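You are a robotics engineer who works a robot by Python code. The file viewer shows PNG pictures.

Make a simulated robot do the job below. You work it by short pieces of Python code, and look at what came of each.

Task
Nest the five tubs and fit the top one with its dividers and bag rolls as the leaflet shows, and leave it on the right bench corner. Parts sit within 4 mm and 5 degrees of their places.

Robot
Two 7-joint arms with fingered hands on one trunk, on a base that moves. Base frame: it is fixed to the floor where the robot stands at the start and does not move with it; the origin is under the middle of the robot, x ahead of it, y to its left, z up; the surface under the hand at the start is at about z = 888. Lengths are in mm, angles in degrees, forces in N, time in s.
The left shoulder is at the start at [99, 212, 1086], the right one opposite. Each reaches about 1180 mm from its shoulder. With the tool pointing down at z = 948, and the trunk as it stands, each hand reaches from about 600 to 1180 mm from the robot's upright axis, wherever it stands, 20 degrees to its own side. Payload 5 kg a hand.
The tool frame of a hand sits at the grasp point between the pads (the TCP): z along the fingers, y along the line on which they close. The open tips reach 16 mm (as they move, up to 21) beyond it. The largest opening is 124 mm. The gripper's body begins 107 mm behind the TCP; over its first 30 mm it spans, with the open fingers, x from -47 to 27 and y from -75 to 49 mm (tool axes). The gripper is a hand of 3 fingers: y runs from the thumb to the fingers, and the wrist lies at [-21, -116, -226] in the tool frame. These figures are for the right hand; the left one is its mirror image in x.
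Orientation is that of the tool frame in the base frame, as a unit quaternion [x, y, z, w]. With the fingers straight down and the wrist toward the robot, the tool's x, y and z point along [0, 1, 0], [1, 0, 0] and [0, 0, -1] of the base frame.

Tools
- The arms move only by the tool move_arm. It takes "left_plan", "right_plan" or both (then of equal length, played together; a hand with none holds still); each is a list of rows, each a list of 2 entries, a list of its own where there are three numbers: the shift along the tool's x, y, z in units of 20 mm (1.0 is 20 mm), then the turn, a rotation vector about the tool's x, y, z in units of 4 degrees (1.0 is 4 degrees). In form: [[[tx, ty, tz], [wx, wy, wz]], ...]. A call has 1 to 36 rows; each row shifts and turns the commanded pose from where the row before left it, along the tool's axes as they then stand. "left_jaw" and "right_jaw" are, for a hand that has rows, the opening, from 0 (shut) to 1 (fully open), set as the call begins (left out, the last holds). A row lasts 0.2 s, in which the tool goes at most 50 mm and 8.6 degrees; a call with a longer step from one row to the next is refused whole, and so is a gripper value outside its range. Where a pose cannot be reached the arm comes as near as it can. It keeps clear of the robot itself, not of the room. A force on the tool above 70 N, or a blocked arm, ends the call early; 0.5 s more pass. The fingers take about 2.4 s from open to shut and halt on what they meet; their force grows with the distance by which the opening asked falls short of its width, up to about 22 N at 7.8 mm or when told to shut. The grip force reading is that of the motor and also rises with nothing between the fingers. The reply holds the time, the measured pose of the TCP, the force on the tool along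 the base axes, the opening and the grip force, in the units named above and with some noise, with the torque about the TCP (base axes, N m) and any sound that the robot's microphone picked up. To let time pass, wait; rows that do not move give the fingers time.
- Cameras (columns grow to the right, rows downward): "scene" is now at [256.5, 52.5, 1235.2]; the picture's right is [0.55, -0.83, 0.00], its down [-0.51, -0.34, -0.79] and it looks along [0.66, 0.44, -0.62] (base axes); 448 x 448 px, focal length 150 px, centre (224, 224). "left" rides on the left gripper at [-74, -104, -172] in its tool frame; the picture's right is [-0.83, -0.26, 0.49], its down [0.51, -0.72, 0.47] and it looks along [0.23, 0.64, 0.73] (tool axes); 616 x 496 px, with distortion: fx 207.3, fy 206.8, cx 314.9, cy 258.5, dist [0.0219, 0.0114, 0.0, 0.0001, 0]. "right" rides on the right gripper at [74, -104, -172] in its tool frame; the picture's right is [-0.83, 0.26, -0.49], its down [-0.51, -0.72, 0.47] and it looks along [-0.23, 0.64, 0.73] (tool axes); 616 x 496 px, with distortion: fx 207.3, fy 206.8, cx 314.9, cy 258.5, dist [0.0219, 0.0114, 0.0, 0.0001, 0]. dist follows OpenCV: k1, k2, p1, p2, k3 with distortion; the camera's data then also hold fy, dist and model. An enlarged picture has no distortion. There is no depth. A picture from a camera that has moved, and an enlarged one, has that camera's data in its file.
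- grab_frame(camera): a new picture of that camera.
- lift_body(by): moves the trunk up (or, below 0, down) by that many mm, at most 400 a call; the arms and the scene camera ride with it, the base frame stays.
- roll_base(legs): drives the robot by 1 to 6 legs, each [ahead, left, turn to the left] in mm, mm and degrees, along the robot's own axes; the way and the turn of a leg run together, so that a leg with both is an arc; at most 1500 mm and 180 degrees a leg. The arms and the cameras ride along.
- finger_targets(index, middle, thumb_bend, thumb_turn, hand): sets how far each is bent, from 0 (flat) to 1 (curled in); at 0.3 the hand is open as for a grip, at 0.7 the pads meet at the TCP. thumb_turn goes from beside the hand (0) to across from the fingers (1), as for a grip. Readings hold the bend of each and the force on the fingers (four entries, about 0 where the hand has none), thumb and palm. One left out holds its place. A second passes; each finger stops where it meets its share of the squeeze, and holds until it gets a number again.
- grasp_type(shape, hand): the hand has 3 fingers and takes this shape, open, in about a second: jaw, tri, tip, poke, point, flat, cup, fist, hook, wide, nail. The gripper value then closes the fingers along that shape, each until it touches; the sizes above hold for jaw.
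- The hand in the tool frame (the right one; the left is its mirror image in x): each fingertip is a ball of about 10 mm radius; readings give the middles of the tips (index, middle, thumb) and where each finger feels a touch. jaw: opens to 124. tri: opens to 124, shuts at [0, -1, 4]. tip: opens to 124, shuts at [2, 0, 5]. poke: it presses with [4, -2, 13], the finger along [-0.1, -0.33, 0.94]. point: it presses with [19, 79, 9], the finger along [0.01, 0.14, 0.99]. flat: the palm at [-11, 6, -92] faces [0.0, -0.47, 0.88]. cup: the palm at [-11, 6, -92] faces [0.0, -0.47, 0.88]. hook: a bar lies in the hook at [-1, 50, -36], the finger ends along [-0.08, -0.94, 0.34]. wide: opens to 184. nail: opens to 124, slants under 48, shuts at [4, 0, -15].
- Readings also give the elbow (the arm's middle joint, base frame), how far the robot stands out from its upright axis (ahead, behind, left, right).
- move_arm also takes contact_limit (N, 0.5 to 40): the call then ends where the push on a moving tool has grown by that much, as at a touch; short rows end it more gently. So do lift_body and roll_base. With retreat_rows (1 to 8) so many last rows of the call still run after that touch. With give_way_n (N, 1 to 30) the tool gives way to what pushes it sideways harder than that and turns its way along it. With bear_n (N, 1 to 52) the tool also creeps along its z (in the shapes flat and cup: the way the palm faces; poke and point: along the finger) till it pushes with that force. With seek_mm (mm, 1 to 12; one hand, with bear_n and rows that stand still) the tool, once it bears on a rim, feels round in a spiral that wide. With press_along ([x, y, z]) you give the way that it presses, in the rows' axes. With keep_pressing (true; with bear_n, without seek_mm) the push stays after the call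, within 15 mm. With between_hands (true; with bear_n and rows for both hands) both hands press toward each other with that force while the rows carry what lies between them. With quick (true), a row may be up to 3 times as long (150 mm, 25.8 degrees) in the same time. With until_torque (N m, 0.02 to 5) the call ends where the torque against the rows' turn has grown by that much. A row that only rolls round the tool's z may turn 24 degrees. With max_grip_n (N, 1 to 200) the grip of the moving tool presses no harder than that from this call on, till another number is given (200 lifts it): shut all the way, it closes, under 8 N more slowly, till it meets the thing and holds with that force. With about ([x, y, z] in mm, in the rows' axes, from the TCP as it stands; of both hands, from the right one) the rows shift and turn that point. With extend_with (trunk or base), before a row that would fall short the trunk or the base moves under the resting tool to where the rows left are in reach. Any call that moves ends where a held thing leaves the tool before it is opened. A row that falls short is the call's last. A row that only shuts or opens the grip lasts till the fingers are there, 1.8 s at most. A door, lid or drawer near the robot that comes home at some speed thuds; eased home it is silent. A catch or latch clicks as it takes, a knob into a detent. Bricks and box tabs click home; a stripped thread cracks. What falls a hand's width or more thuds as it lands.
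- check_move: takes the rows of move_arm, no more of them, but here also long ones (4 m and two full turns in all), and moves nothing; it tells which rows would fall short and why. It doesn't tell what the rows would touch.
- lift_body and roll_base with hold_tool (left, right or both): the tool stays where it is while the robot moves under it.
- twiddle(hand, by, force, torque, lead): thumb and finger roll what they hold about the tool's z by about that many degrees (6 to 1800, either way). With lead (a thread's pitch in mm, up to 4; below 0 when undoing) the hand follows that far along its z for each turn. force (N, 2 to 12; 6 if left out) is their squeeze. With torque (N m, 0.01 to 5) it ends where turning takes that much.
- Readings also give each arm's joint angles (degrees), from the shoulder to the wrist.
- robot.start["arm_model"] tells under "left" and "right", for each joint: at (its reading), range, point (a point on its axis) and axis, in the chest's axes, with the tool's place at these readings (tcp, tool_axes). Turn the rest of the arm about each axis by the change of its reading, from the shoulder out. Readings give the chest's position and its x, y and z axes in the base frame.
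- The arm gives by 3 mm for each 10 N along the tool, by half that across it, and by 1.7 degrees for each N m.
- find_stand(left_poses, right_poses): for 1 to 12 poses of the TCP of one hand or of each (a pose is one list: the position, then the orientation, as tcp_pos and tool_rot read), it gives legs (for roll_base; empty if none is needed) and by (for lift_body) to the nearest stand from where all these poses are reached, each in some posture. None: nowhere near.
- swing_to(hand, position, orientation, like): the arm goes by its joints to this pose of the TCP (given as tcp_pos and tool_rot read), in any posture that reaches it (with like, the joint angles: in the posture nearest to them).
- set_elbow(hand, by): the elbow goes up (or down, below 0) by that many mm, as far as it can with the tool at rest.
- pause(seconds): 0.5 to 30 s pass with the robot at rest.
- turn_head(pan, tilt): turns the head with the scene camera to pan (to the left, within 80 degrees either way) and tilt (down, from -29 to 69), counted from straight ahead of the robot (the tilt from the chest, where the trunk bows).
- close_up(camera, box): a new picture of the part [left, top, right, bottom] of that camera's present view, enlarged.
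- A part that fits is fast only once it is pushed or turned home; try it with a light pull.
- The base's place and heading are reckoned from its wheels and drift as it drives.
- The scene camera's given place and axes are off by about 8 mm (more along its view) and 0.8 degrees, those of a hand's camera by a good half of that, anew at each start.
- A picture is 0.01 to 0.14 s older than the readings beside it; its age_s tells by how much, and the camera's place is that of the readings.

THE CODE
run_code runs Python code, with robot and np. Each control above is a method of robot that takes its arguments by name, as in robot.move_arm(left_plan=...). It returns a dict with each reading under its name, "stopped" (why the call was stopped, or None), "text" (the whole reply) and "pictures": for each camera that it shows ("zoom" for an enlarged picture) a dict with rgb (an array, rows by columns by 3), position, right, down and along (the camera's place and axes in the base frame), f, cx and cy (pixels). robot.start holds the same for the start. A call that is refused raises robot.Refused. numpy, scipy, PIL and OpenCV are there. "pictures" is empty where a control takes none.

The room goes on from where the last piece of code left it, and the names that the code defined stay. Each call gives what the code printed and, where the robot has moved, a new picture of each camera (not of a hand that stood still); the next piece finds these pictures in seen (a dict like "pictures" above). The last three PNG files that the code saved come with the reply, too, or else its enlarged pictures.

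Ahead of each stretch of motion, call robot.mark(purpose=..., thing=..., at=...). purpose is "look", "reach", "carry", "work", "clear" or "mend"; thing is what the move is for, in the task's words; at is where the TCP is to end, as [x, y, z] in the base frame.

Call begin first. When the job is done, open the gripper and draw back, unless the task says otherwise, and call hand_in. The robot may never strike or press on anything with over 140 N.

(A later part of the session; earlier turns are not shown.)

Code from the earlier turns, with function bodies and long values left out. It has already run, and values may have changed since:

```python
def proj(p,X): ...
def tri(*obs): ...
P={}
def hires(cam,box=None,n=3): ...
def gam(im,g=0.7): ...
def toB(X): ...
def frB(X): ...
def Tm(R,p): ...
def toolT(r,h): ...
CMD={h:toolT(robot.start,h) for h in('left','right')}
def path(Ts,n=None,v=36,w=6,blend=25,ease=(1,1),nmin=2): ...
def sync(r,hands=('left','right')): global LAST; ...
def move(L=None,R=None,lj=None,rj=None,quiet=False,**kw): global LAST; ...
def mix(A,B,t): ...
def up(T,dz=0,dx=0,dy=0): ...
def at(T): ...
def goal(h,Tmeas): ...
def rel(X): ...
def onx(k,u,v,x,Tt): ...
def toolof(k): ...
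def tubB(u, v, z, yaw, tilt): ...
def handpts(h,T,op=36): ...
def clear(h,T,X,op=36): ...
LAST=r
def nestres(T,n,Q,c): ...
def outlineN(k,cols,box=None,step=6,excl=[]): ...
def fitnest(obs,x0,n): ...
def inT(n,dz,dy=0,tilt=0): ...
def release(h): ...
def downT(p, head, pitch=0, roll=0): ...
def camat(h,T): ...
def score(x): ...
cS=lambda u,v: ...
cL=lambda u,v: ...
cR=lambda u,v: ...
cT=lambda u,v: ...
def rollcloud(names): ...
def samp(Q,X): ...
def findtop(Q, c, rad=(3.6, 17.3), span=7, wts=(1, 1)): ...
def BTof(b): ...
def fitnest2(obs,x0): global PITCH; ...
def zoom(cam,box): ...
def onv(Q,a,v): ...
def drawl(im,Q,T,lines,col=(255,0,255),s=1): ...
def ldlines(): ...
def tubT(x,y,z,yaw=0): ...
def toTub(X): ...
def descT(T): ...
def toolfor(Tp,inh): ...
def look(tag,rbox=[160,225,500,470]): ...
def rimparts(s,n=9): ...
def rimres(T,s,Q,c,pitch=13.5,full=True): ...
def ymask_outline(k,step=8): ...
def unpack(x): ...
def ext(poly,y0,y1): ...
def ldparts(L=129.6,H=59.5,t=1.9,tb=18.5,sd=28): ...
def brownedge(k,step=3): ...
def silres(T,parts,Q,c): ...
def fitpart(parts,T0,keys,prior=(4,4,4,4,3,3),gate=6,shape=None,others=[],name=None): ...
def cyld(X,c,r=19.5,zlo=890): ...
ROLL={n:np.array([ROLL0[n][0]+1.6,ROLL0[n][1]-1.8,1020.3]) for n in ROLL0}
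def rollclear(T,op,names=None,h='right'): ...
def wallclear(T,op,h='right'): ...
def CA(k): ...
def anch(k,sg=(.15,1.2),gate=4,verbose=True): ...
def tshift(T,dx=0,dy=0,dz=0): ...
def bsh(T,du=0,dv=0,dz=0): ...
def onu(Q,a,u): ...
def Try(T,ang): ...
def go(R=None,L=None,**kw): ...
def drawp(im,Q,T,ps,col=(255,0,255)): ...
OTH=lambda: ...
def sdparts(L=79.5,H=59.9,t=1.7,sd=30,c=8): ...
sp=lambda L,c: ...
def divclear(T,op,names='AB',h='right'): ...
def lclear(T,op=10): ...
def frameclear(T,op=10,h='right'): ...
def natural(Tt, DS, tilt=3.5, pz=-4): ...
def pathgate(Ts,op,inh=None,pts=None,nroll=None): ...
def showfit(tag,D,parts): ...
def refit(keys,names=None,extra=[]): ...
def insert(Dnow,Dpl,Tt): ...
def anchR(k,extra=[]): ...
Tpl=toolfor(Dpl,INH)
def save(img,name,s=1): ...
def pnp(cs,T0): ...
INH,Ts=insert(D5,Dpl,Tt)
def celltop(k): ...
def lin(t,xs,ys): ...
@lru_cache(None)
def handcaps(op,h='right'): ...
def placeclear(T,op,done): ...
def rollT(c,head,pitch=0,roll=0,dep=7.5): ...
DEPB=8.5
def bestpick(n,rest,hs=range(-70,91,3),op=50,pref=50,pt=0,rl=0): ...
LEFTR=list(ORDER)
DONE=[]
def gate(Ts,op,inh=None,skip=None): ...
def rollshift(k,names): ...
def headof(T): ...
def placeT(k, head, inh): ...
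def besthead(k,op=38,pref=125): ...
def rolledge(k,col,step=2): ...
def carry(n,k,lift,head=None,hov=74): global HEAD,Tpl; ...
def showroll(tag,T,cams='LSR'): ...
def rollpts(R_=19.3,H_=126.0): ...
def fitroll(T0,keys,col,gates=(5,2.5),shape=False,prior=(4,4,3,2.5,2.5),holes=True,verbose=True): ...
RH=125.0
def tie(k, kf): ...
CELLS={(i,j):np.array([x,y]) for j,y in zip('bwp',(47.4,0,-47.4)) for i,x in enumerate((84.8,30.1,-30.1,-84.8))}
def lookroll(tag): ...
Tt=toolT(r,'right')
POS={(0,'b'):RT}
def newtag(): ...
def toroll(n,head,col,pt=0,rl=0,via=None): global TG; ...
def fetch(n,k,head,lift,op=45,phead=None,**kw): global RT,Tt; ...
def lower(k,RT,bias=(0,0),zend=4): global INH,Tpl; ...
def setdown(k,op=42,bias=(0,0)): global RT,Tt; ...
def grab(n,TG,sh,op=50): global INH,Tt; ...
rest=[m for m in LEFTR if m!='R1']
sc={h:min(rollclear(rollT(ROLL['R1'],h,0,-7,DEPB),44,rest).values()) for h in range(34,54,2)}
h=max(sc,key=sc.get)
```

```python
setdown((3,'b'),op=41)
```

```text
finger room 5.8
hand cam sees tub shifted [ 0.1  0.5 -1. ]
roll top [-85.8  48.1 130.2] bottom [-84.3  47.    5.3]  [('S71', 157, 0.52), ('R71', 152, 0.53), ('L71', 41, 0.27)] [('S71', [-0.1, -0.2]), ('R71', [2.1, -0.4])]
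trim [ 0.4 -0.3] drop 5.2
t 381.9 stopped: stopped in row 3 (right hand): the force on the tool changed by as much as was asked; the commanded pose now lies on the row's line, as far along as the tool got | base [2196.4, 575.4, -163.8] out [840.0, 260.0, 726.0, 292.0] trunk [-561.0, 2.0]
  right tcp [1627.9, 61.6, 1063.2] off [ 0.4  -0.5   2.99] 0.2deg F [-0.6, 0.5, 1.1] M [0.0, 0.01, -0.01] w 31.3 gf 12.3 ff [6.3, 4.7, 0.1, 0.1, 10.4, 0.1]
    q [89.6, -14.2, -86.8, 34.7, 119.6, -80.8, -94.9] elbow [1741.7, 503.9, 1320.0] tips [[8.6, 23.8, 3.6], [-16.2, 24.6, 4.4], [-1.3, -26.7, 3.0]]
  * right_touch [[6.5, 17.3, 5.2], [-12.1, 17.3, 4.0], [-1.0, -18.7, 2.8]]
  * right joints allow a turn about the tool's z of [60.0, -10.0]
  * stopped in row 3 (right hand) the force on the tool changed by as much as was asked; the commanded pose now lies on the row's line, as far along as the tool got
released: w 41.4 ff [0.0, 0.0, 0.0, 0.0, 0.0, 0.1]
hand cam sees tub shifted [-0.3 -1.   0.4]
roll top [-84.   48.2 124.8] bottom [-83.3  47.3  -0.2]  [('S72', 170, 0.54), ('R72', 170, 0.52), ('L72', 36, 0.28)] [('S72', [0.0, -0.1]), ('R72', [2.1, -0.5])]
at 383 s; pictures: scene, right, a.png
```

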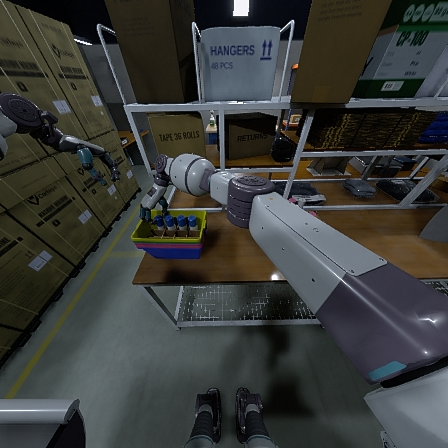

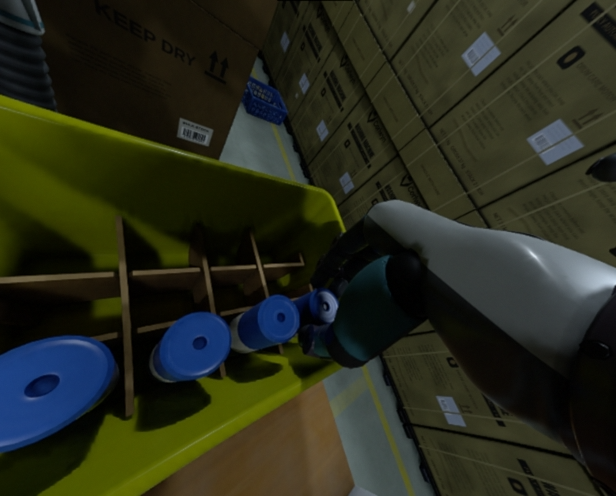

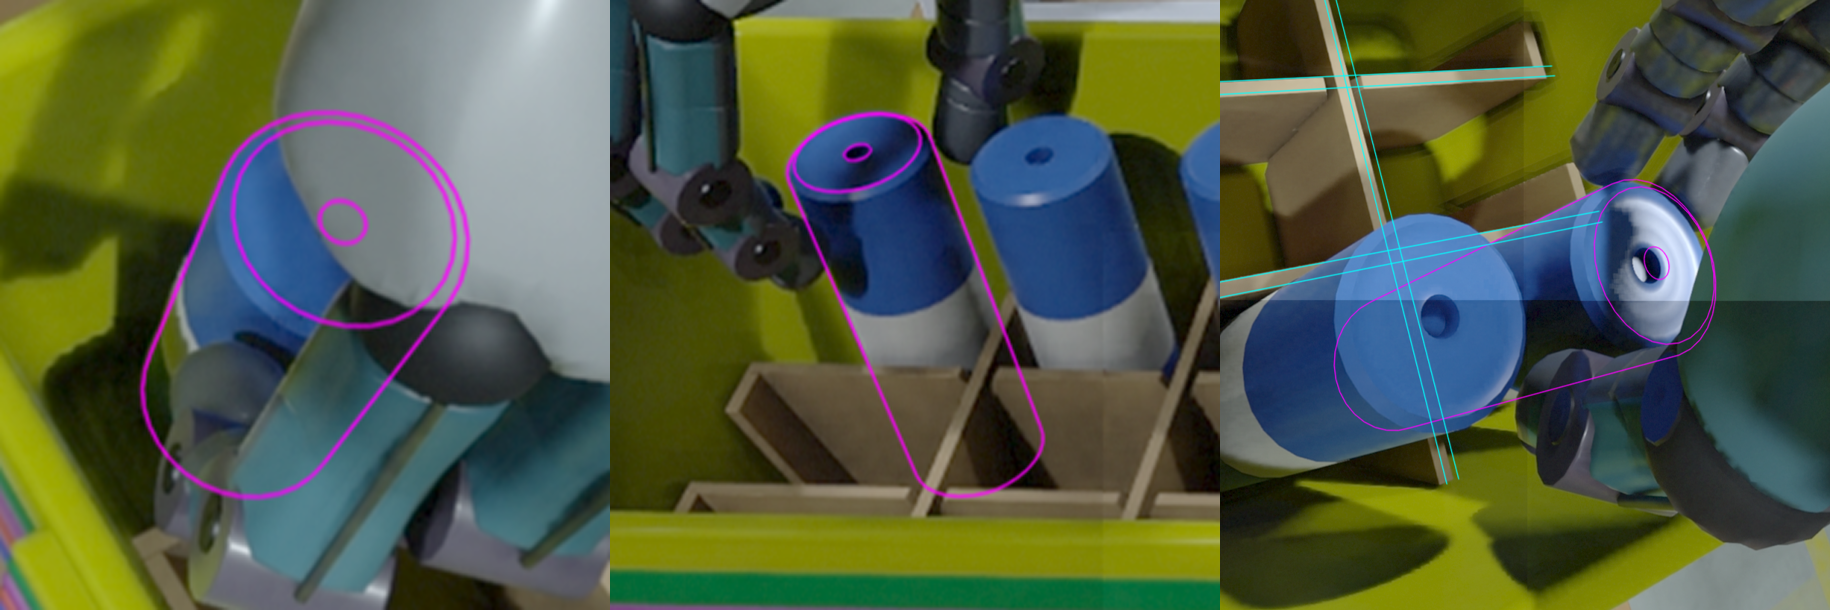

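```python
def survey(tag=None,name='c.png'):
    t=tag or newtag()
    P['L'+t]=hires('left',[345,200,605,425],3); anch('L'+t,verbose=False); P['S'+t]=hires('scene',[125,195,220,275],2); anch('S'+t,verbose=False)
    im=gam(P['L'+t],0.6).copy(); out=[]
    for k in DONE:
        c0=tubT(*CELLS[k],RH)[:3,3]; a,sa,_=findtop(CA('L'+t),c0,wts=(1,.7),span=8); b,sb,_=findtop(CA('S'+t),c0,wts=(1,.7),span=8)
        X,e=tri((CA('L'+t),*proj(CA('L'+t),a)[0]),(CA('S'+t),*proj(CA('S'+t),b)[0]))
        print(k,'L',np.round(toTub(a)[:2]-CELLS[k],1),round(sa,1),'S',np.round(toTub(b)[:2]-CELLS[k],1),round(sb,1),'tri',np.round(toTub(X)-[*CELLS[k],RH],1))
        drawl(im,CA('L'+t),Tm(np.eye(3),c0),[np.array([[r_*np.cos(t_),r_*np.sin(t_),0] for t_ in np.linspace(0,6.3,30)]) for r_ in(3.6,17.6)])
    save(im,name,0.7)
_toroll=toroll
def toroll(*a,**k):
    sh=_toroll(*a,**k)
    if sh is not None: survey()
    return sh
fetch('R5',(0,'w'),100,[(0,0,55,0),(0,-150,165,0.25)],op=48)
```

```text
25 {'tub': 2.9, 'roll': 18.8, 'frame': 112.8, 'left': 103}
{'R5': ([-1.9, -0.7], 2.3), 'L3': ([-2.6, -0.5], 2.3), 'L4': ([-1.6, 0.9], 1.1), 'R3': ([-2.4, -0.3], 3.1), 'R2': ([-2.6, -0.3], 2.9)}
shift [-1.9 -0.7]
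(0, 'b') L [-1.2  0.9] 2.8 S [0.4 0.9] 2.8 tri [-0.1  1.4 -0.9]
(1, 'b') L [-2.5  2.3] 2.5 S [-1.3  2.4] 2.8 tri [-1.8  2.7 -0.7]
(2, 'b') L [-1.8  0. ] 2.5 S [-0.8 -0. ] 2.8 tri [-1.3  0.4 -0.6]
(3, 'b') L [0.6 0.7] 2.4 S [1.2 0.7] 2.8 tri [ 0.9  0.9 -0.4]
at grasp err (tool) [ 0.5  1.3 -1. ] w 47.0 ff [0.0, 0.0, 0.0, 0.1, 0.0, 0.0]
grip w 31.2 gf 11.5 [5.0, 5.4, 0.0, 0.1, 10.1, 0.1] [[5.1, 18.8, 4.6], [-11.9, 17.6, 4.5], [0.9, -18.3, 2.7]]
inh [-4.  -1.7 -2.9]
(0, 'w') heading 124 clear 12.1
24 {'tub': 55.6, 'roll': 36.6, 'frame': 169.9, 'left': 239, 'p-roll': 29.5, 'p-rim': 27.1, 'p-done': 8.6}
first rows [[0.0, -0.0, 6.0], [0.0, 0.0, 22.0], [-0.0, -5.0, 48.0], [-0.0, -28.0, 76.0]]
t 397.1 stopped: None | base [2196.4, 575.4, -163.8] out [784.0, 260.0, 726.0, 369.0] trunk [-561.0, 2.0]
  right tcp [1638.0, 236.1, 1139.4] off [ 2.69 -0.69 -1.69] 0.4deg F [-0.2, 0.8, -1.3] M [0.0, 0.01, 0.0] w 30.8 gf 12.6 ff [5.9, 5.8, 0.0, 0.0, 10.9, 0.0]
    q [94.1, 13.4, -86.7, 75.7, 120.0, -75.1, -66.2] elbow [1658.9, 722.1, 1354.7] tips [[8.0, 23.4, 4.5], [-15.0, 24.5, 5.0], [1.1, -25.8, 3.1]]
  * right_touch [[5.5, 18.0, 4.8], [-12.3, 17.7, 5.0], [-0.1, -18.0, 2.4]]
  * right joints allow a turn about the tool's z of [220.0, -110.0]
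hand cam sees tub shifted [ 1.2 -2.1 -0.2]
roll top [ 82.7  -3.  198.5] bottom [85.6 -4.1 73.6]  [('L75', 166, 0.29), ('S75', 84, 0.5), ('R75', 144, 0.12)] [('S75', [-0.2, 0.6]), ('R75', [-0.0, 0.0])]
in hand [-4.  -0.2 -5.6]
at 397 s; pictures: scene, right, b.png, c.png, a.png
```

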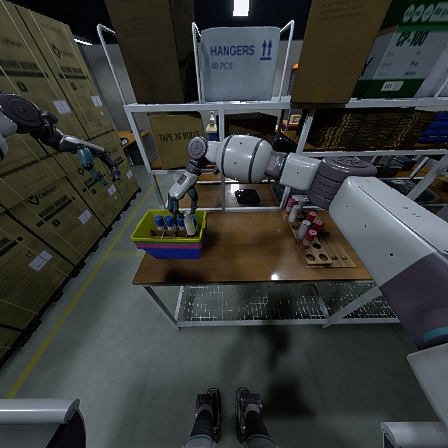

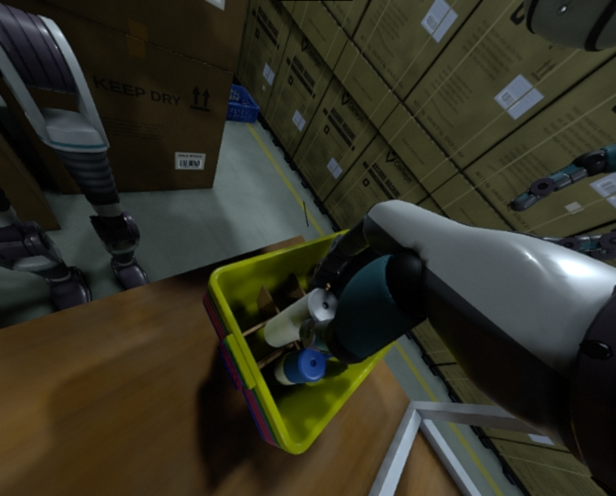

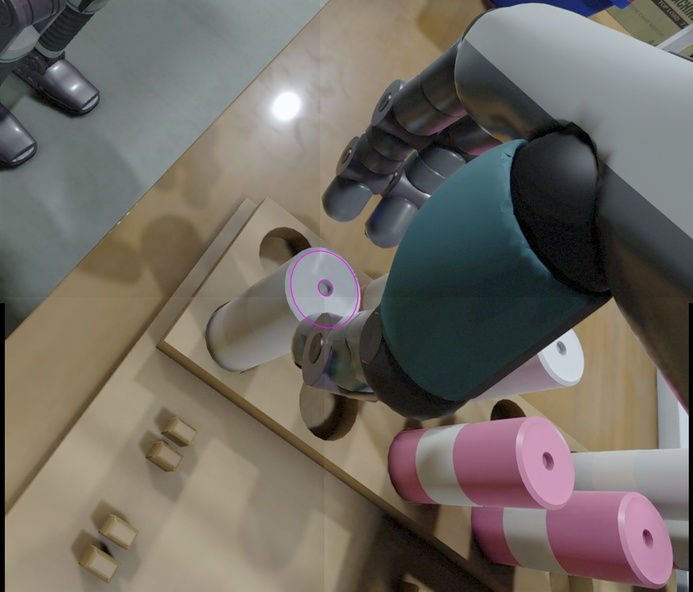

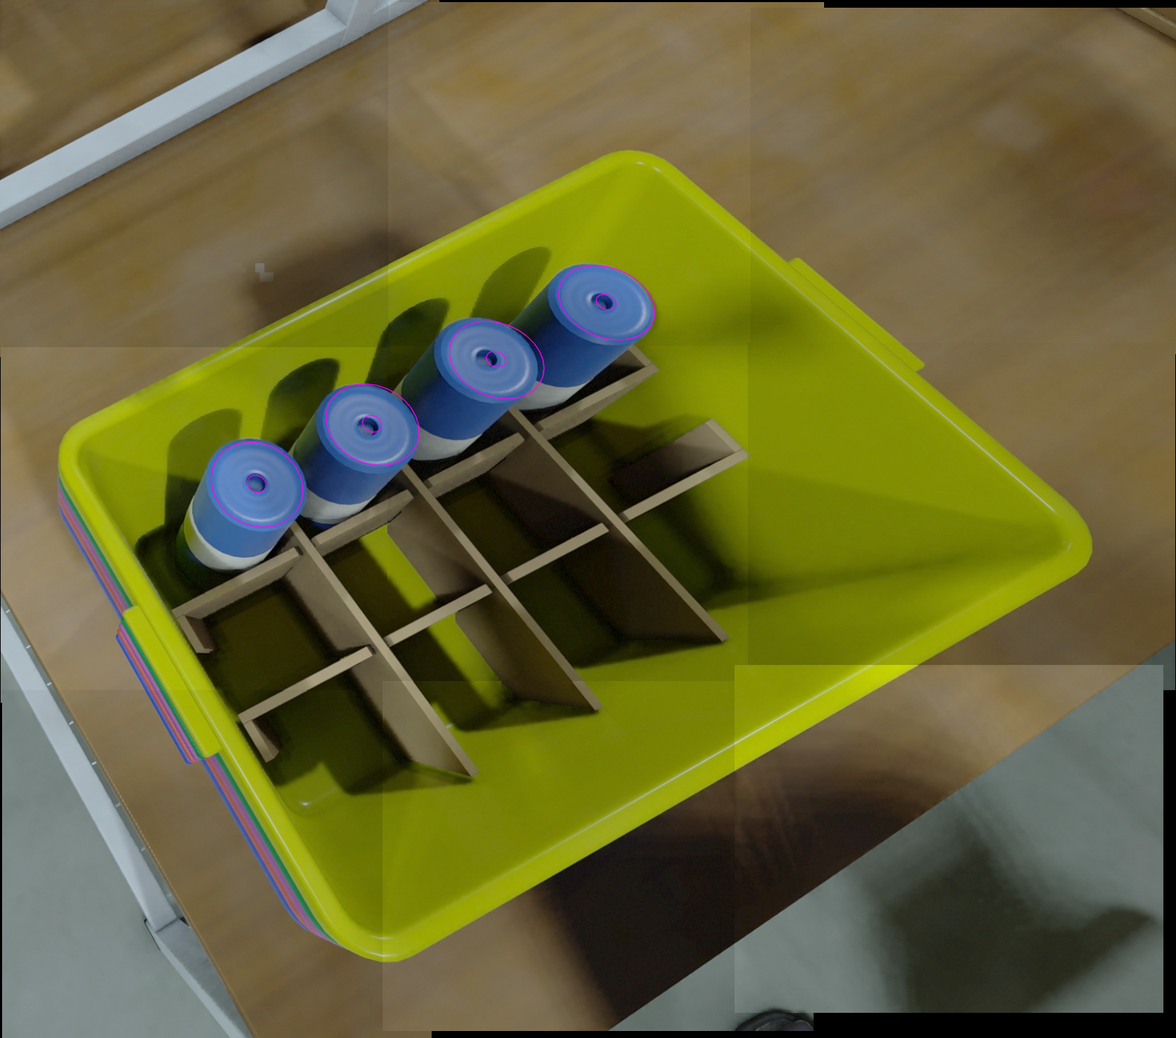

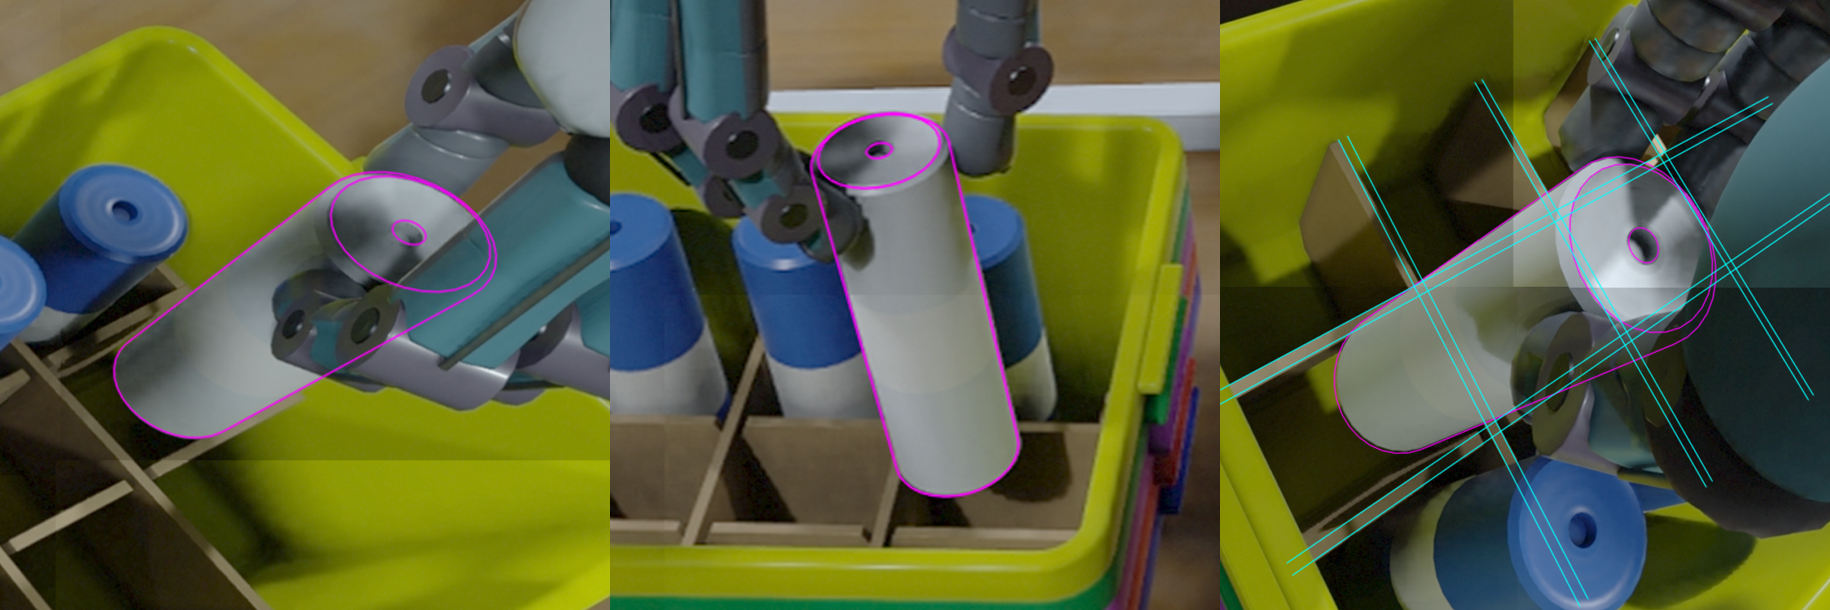

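```python
def lower(k,RT,bias=(0,0),zend=4):
    global INH,Tpl
    Tt=toolT(LAST,'right'); INH=np.linalg.inv(Tt)@RT; Tpl=tshift(placeT(k,HEAD,INH),*bias); G=goal('right',Tpl); T0=CMD['right']; s=np.sign(CELLS[k][1])
    print('finger room',round(placeclear(Tpl,40,DONE),1))
    Ts=path([T0,tshift(G,0,2.2*s,66),tshift(G,0,1.4*s,25),tshift(G,0,0.4*s,zend)],v=9,w=2,blend=3,ease=(0.9,0.8))
    return go(R=Ts,contact_limit=3,quiet=True)
setdown((0,'w'))
```

```text
finger room 10.3
hand cam sees tub shifted [ 1.  -1.   1.4]
roll top [ 85.2  -0.2 126.7] bottom [85.  -1.2  1.7]  [('S76', 48, 0.34), ('R76', 53, 0.08), ('L76', 37, 0.27)] [('S76', [-1.1, 0.2]), ('R76', [0.0, 0.4])]
trim [-0.3  0.6] drop 1.7
no touch felt [1.5, 1.0, 0.7]
released: w 40.5 ff [0.1, 0.1, 0.0, 0.1, 0.1, 0.0]
hand cam sees tub shifted [ 1.4 -1.4 -0.2]
roll top [ 84.1   1.  124.5] bottom [84.4  0.3 -0.5]  [('S77', 39, 0.52), ('R77', 58, 0.13), ('L77', 51, 0.2)] [('S77', [-1.0, 0.2]), ('R77', [0.1, 0.2])]
at 403 s; pictures: scene, right, a.png
```

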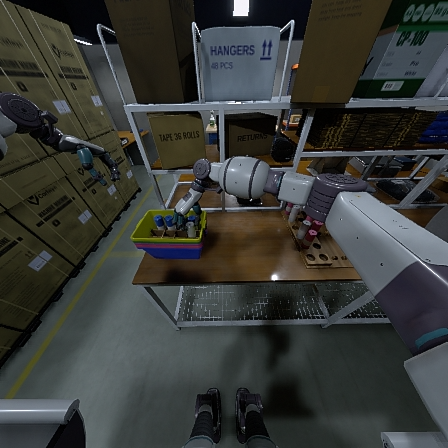

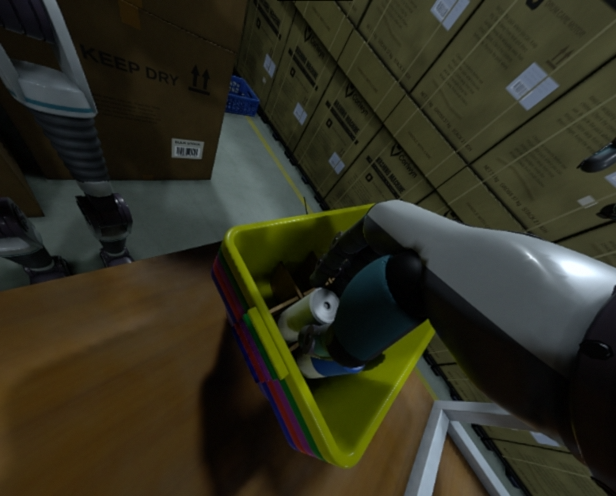

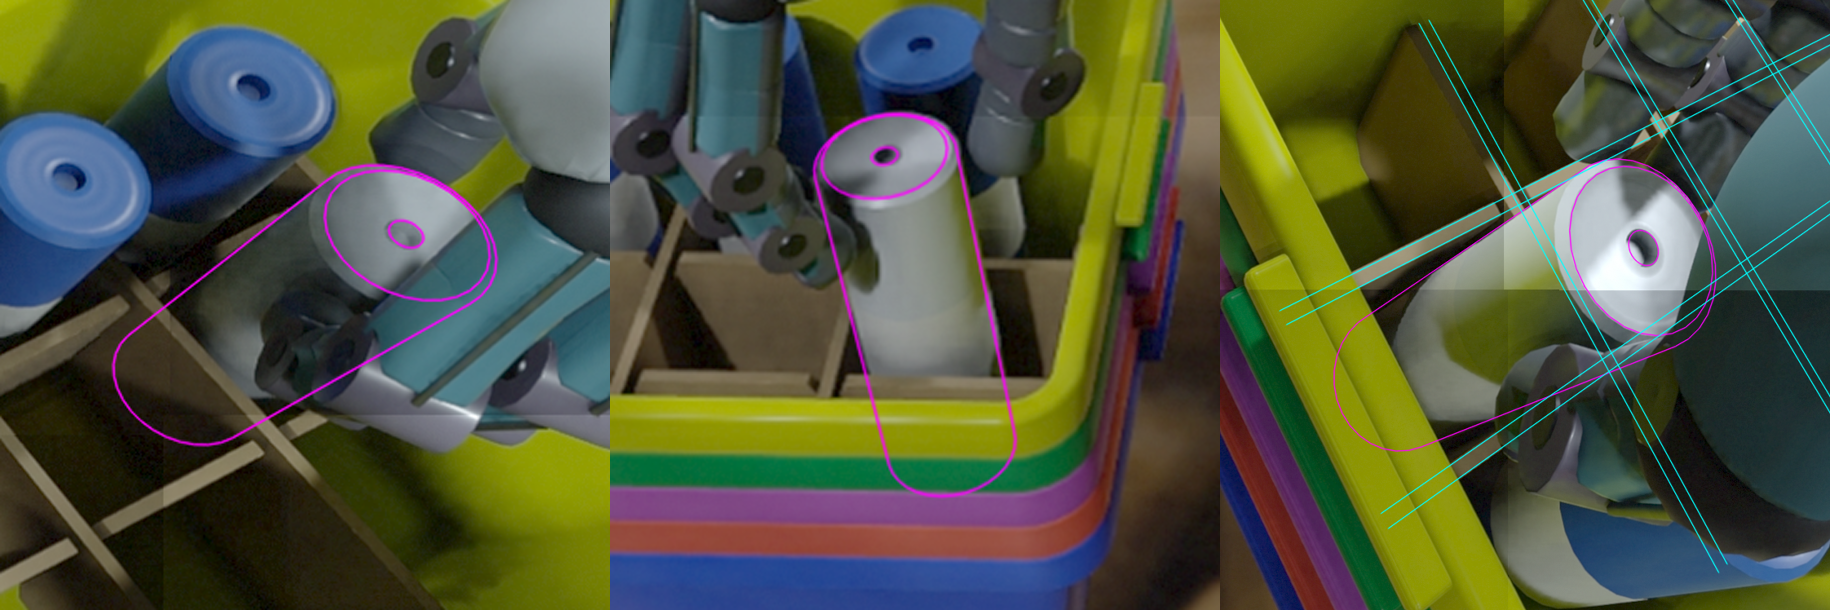

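```python
import itertools
base=[(i,j) for j in 'bw' for i in range(4)]
cache={}
def bestfor(i,nb):
    key=(i,nb)
    if key in cache: return cache[key]
    done=base+[(m,'p') for m in nb]; res=[]
    for pt in(-10,-5,0,5,10):
        for rl in(-12,-6,0,6,12):
            dep=7.0+abs(np.sin(np.radians(pt)))*28+abs(np.sin(np.radians(rl)))*12*(1 if abs(pt)<3 else 0.5)
            for h in range(-84,160,4):
                res.append((round(placeclear(rollT(celltop((i,'p')),h,pt,rl,dep),39,done),1),h,pt,rl))
    res.sort(reverse=True); cache[key]=(res[0],max(r for r in res if r[2]==0 and r[3]==0)); return cache[key]
for i in range(4):
    ns=[m for m in(i-1,i+1) if 0<=m<4]
    for L_ in range(len(ns)+1):
        for nb in itertools.combinations(ns,L_): print(i,nb,bestfor(i,nb))
```

```text
0 () ((12.8, 100, -10, 6), (8.9, 108, 0, 0))
0 (1,) ((-0.1, 140, 10, 6), (-1.6, -60, 0, 0))
1 () ((15.4, 96, 10, -6), (14.1, 100, 0, 0))
1 (0,) ((2.8, 128, 0, 12), (0.4, 124, 0, 0))
1 (2,) ((1.2, -64, 0, 12), (1.0, -64, 0, 0))
1 (0, 2) ((0.7, 136, 5, 12), (-1.3, 132, 0, 0))
2 () ((14.7, 96, 10, -6), (14.1, 100, 0, 0))
2 (1,) ((5.1, 124, 5, 12), (3.0, 120, 0, 0))
2 (3,) ((-0.1, 140, 10, 6), (-1.6, -60, 0, 0))
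2 (1, 3) ((-0.1, 140, 10, 6), (-2.4, 136, 0, 0))
3 () ((7.7, 72, 10, 6), (6.3, -84, 0, 0))
3 (2,) ((2.2, 60, 0, -12), (2.1, 60, 0, 0))
at 403 s; pictures: none, as the robot has not moved
```

```python
def carry(n,k,lift,head=None,hov=75):
    global Tpl,HEAD
    HEAD=head or besthead(k); Tpl=placeT(k,HEAD,INH); sync(LAST,('right',)); T0=CMD['right']
    Tq=tshift(Tpl,0,{'b':0,'w':-1.5,'p':-3}[k[1]],0)
    top=up(Tq,158); mid=mix(T0,top,0.72); mid[2,3]=top[2,3]+2
    ws=[T0]+[bsh(Tm(mix(T0,top,f_)[:3,:3],T0[:3,3]),du,dv,dz) for du,dv,dz,f_ in lift]+[mid,top,up(Tq,hov)]
    Ts=path(ws,v=42,w=7.5,blend=30,ease=(1.5,1.3))
    if len(Ts)>36: Ts=path(ws,n=36,v=42,w=7.5,blend=30,ease=(1.5,1.3))
    g=gate(Ts,32,INH,skip=n); print('first rows',[np.round(toB(T[:3,3])-toB(T0[:3,3])).tolist() for T in Ts[:4]])
    return Ts,g
fetch('L3',(1,'w'),bestpick('L3',[m for m in LEFTR if m!='L3'],op=46,pref=60),[(0,0,55,0),(0,-150,165,0.25)],op=46)
```

```text
L3 heading 56 clear 10.8
19 {'tub': 2.7, 'roll': 18.8, 'frame': 169.0, 'left': 256}
{'L3': ([-0.4, -0.7], 2.4), 'L1': ([-0.7, -2.9], 1.3), 'R0': ([0.0, -1.3], 2.6), 'L4': ([-0.7, -0.4], 2.9), 'R3': ([-0.7, -0.8], 1.9), 'R2': ([-0.6, -0.5], 1.6), 'L0': ([-2.3, 3.4], 1.1)}
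shift [-0.4 -0.7]
(0, 'b') L [-1.2  0.9] 2.8 S [0.4 0.9] 2.8 tri [-0.1  1.4 -0.9]
(1, 'b') L [-2.7  2.3] 2.5 S [-1.3  2.4] 2.8 tri [-1.8  2.8 -0.8]
(2, 'b') L [-2.1 -0.1] 2.5 S [-0.8 -0. ] 2.7 tri [-1.4  0.3 -0.7]
(3, 'b') L [0.6 0.7] 2.5 S [1.2 0.7] 2.8 tri [ 0.9  0.9 -0.4]
(0, 'w') L [-1.2  1.1] 3.2 S [0.3 1.2] 3.0 tri [-0.2  1.5 -0.8]
at grasp err (tool) [ 1.4 -0.6 -1.6] w 44.9 ff [0.0, 0.1, 0.0, 0.0, 0.0, 0.0]
grip w 33.3 gf 8.7 [4.0, 2.4, 0.0, 0.0, 6.4, 0.0] [[5.9, 17.5, 4.1], [-11.3, 17.8, 3.9], [-2.6, -18.4, 2.7]]
inh [-5.   0.3 -2.8]
(1, 'w') heading 134 clear 6.0
24 {'tub': 56.1, 'roll': 16.2, 'frame': 153.3, 'left': 195, 'p-roll': 24.9, 'p-rim': 27.6, 'p-done': 11.0}
first rows [[0.0, 0.0, 6.0], [0.0, -0.0, 22.0], [0.0, -4.0, 48.0], [0.0, -28.0, 75.0]]
t 415.2 stopped: None | base [2196.4, 575.4, -163.8] out [794.0, 260.0, 726.0, 299.0] trunk [-561.0, 2.0]
  right tcp [1653.6, 188.6, 1140.2] off [ 5.32  2.1  -1.99] 0.4deg F [-0.2, -0.2, -2.1] M [0.01, -0.02, 0.0] w 30.8 gf 11.8 ff [5.7, 4.9, 0.0, 0.0, 9.9, 0.0]
    q [93.8, 4.9, -85.9, 66.6, 120.7, -81.5, -74.9] elbow [1671.2, 648.6, 1351.8] tips [[8.6, 23.1, 4.9], [-14.8, 25.5, 4.1], [-0.4, -27.0, 3.1]]
  * right_touch [[6.3, 17.1, 5.0], [-11.4, 18.6, 5.1], [-2.0, -19.0, 3.1]]
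  * right joints allow a turn about the tool's z of [240.0, -100.0]
hand cam sees tub shifted [ 1.2 -0.2  0.1]
roll top [ 29.1  -5.  198.6] bottom [32.9 -6.3 73.7]  [('L80', 106, 0.42), ('S80', 95, 0.28), ('R80', 109, 0.13)] [('S80', [-0.6, 0.2]), ('R80', [-0.0, -0.0])]
in hand [-7.8  0.4 -4.9]
at 415 s; pictures: scene, right, b.png, c.png, a.png
```

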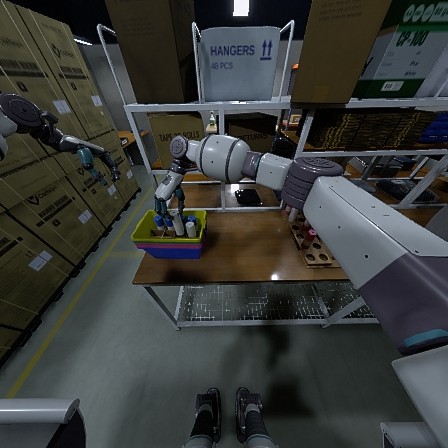

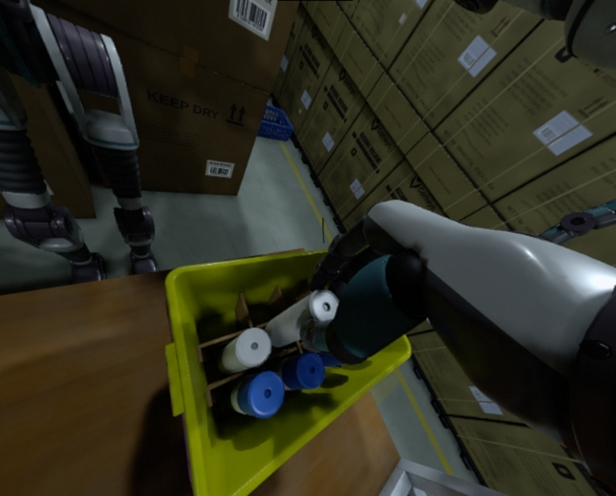

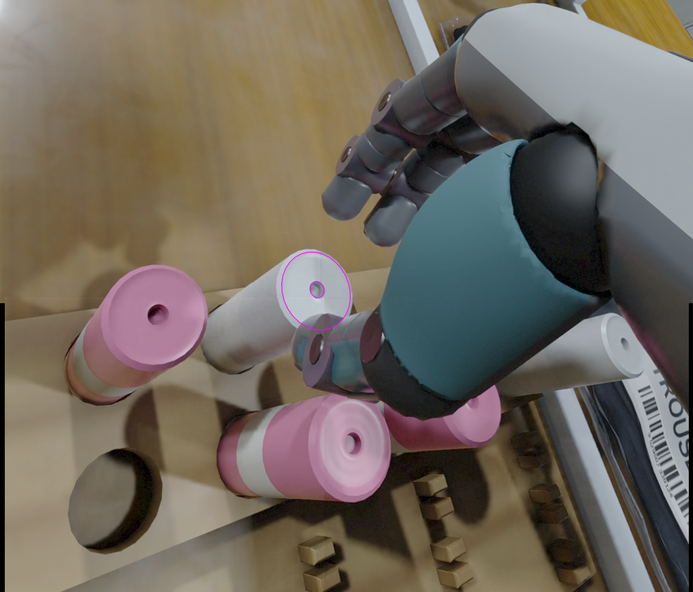

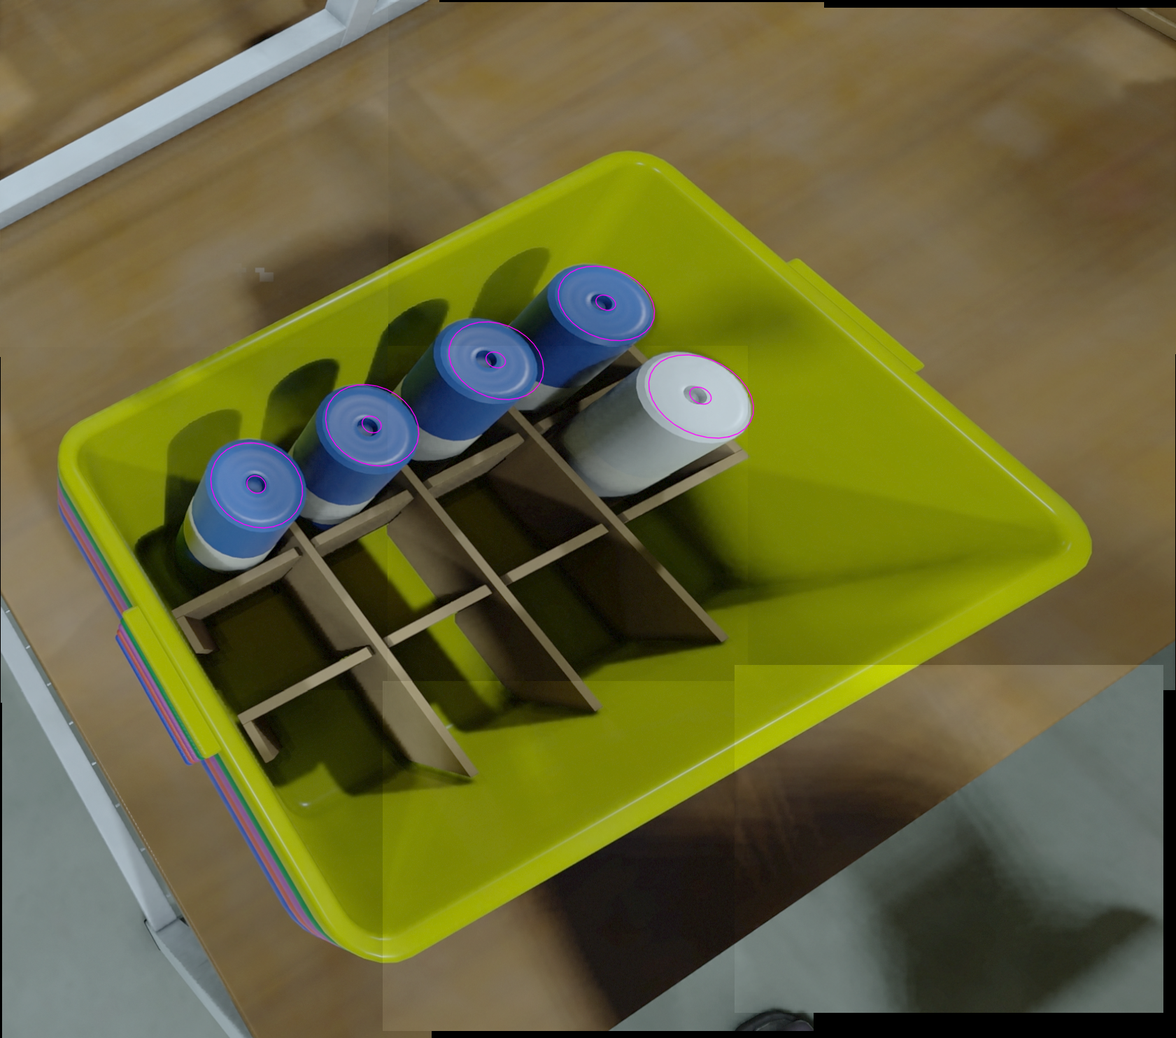

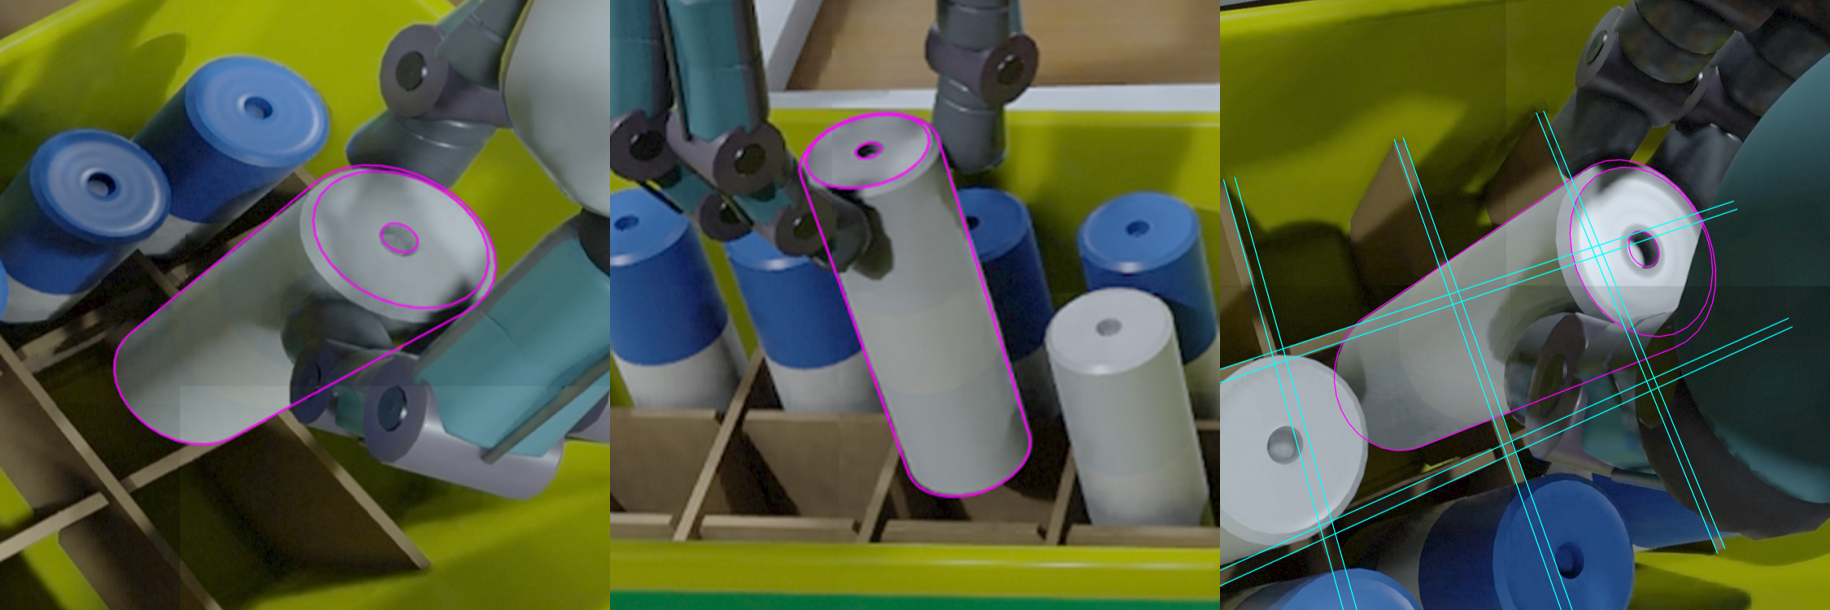

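```python
setdown((1,'w'),op=41,bias=np.array([0.5,-0.6]))
```

```text
finger room 1.0
hand cam sees tub shifted [ 0.8 -0.9 -0.6]
roll top [ 31.9  -0.6 128.3] bottom [31.1 -1.7  3.3]  [('S81', 24, 0.84), ('R81', 69, 0.14)] [('S81', [-0.3, 0.0]), ('R81', [-0.1, -0.1])]
trim [-1.   0.5] drop 3.3
t 420.1 stopped: stopped in row 3 (right hand): the force on the tool changed by as much as was asked; the commanded pose now lies on the row's line, as far along as the tool got | base [2196.3, 575.4, -163.8] out [799.0, 260.0, 726.0, 298.0] trunk [-561.0, 2.0]
  right tcp [1646.9, 186.1, 1065.9] off [ 3.45  0.41 -0.79] 0.5deg F [-0.3, 0.2, 0.9] M [0.03, 0.0, -0.04] w 30.5 gf 11.8 ff [6.2, 5.4, 0.0, 0.0, 10.5, 0.0]
    q [89.1, 4.9, -87.5, 65.3, 118.0, -77.9, -79.1] elbow [1678.8, 652.0, 1309.7] tips [[8.6, 23.1, 4.9], [-15.6, 24.6, 4.5], [1.1, -27.0, 4.6]]
  * right_touch [[4.4, 16.4, 4.8], [-13.3, 18.1, 4.4], [-1.8, -18.8, 4.1]]
  * right joints allow a turn about the tool's z of [230.0, -100.0]
  * stopped in row 3 (right hand) the force on the tool changed by as much as was asked; the commanded pose now lies on the row's line, as far along as the tool got
released: w 39.4 ff [0.0, 0.1, 0.1, 0.0, 0.0, 0.0]
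hand cam sees tub shifted [ 1.9  0.1 -0.3]
roll top [ 27.5  -0.5 125. ] bottom [27.1 -1.2  0. ]  [('S82', 21, 0.46), ('R82', 54, 0.09), ('L82', 2, 0.39)] [('S82', [-0.3, -0.1]), ('R82', [-0.2, 0.1])]
at 421 s; pictures: scene, right, a.png
```

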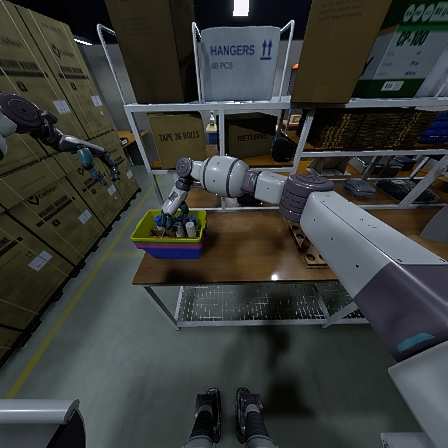

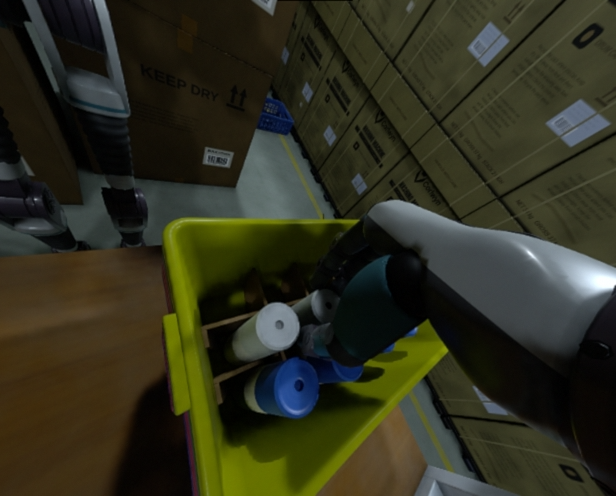

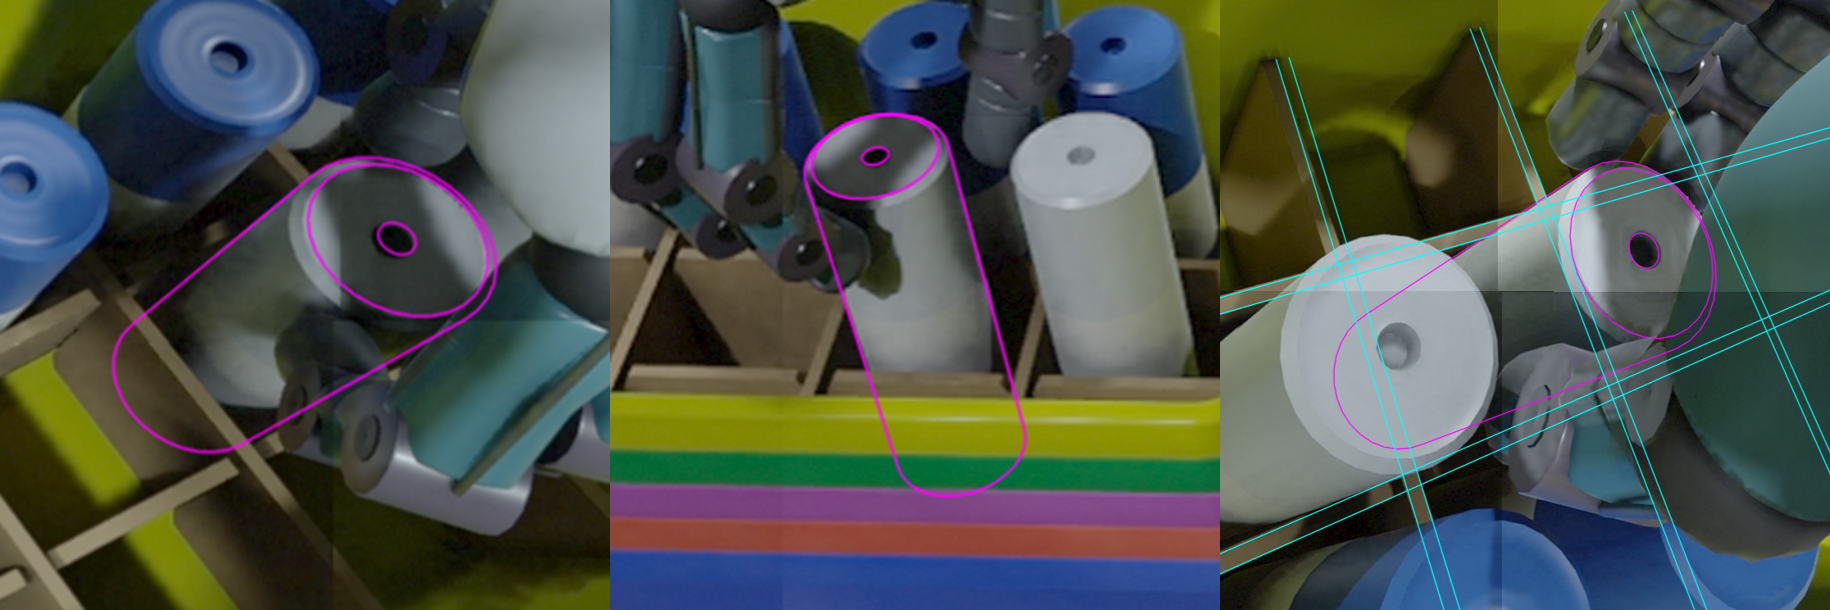

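```python
k=(1,'w')
robot.mark(purpose='mend',thing='white bag roll',at=at(CMD['right']))
T0=tshift(CMD['right'],-2.6,0,0.3)
r=move(R=[T0],quiet=True); r=move(R=[T0]*2,rj=0,quiet=True); print(r['right_grip_width'],r['right_finger forces'])
r=move(R=[tshift(T0,0.3,0,2.2),tshift(T0,2.7,0.5,2.2),tshift(T0,2.7,0.5,-0.2)],quiet=True); print(r['right_wrist_force'])
robot.mark(purpose='clear',thing='white bag roll',at=at(up(CMD['right'],60)))
r=move(R=[CMD['right']],rj=41/184,quiet=True)
t=newtag(); lookroll(t)
RT=fitroll(tubT(*CELLS[k],RH),['S'+t,'R'+t,'L'+t],k[1],prior=(3,3,.5,.3,.3)); showroll(t,RT); POS[k]=RT
```

```text
30.8 [4.0, 2.5, 0.0, 0.0, 6.0, 0.0]
[0.0, -0.1, 0.2]
hand cam sees tub shifted [ 0.5 -0.2 -0.8]
roll top [ 31.2   1.  125.4] bottom [30.7  0.8  0.4]  [('S83', 12, 0.26), ('R83', 72, 0.13)] [('S83', [-0.5, -0.3]), ('R83', [-0.1, 0.0])]
at 426 s; pictures: scene, a.png
```

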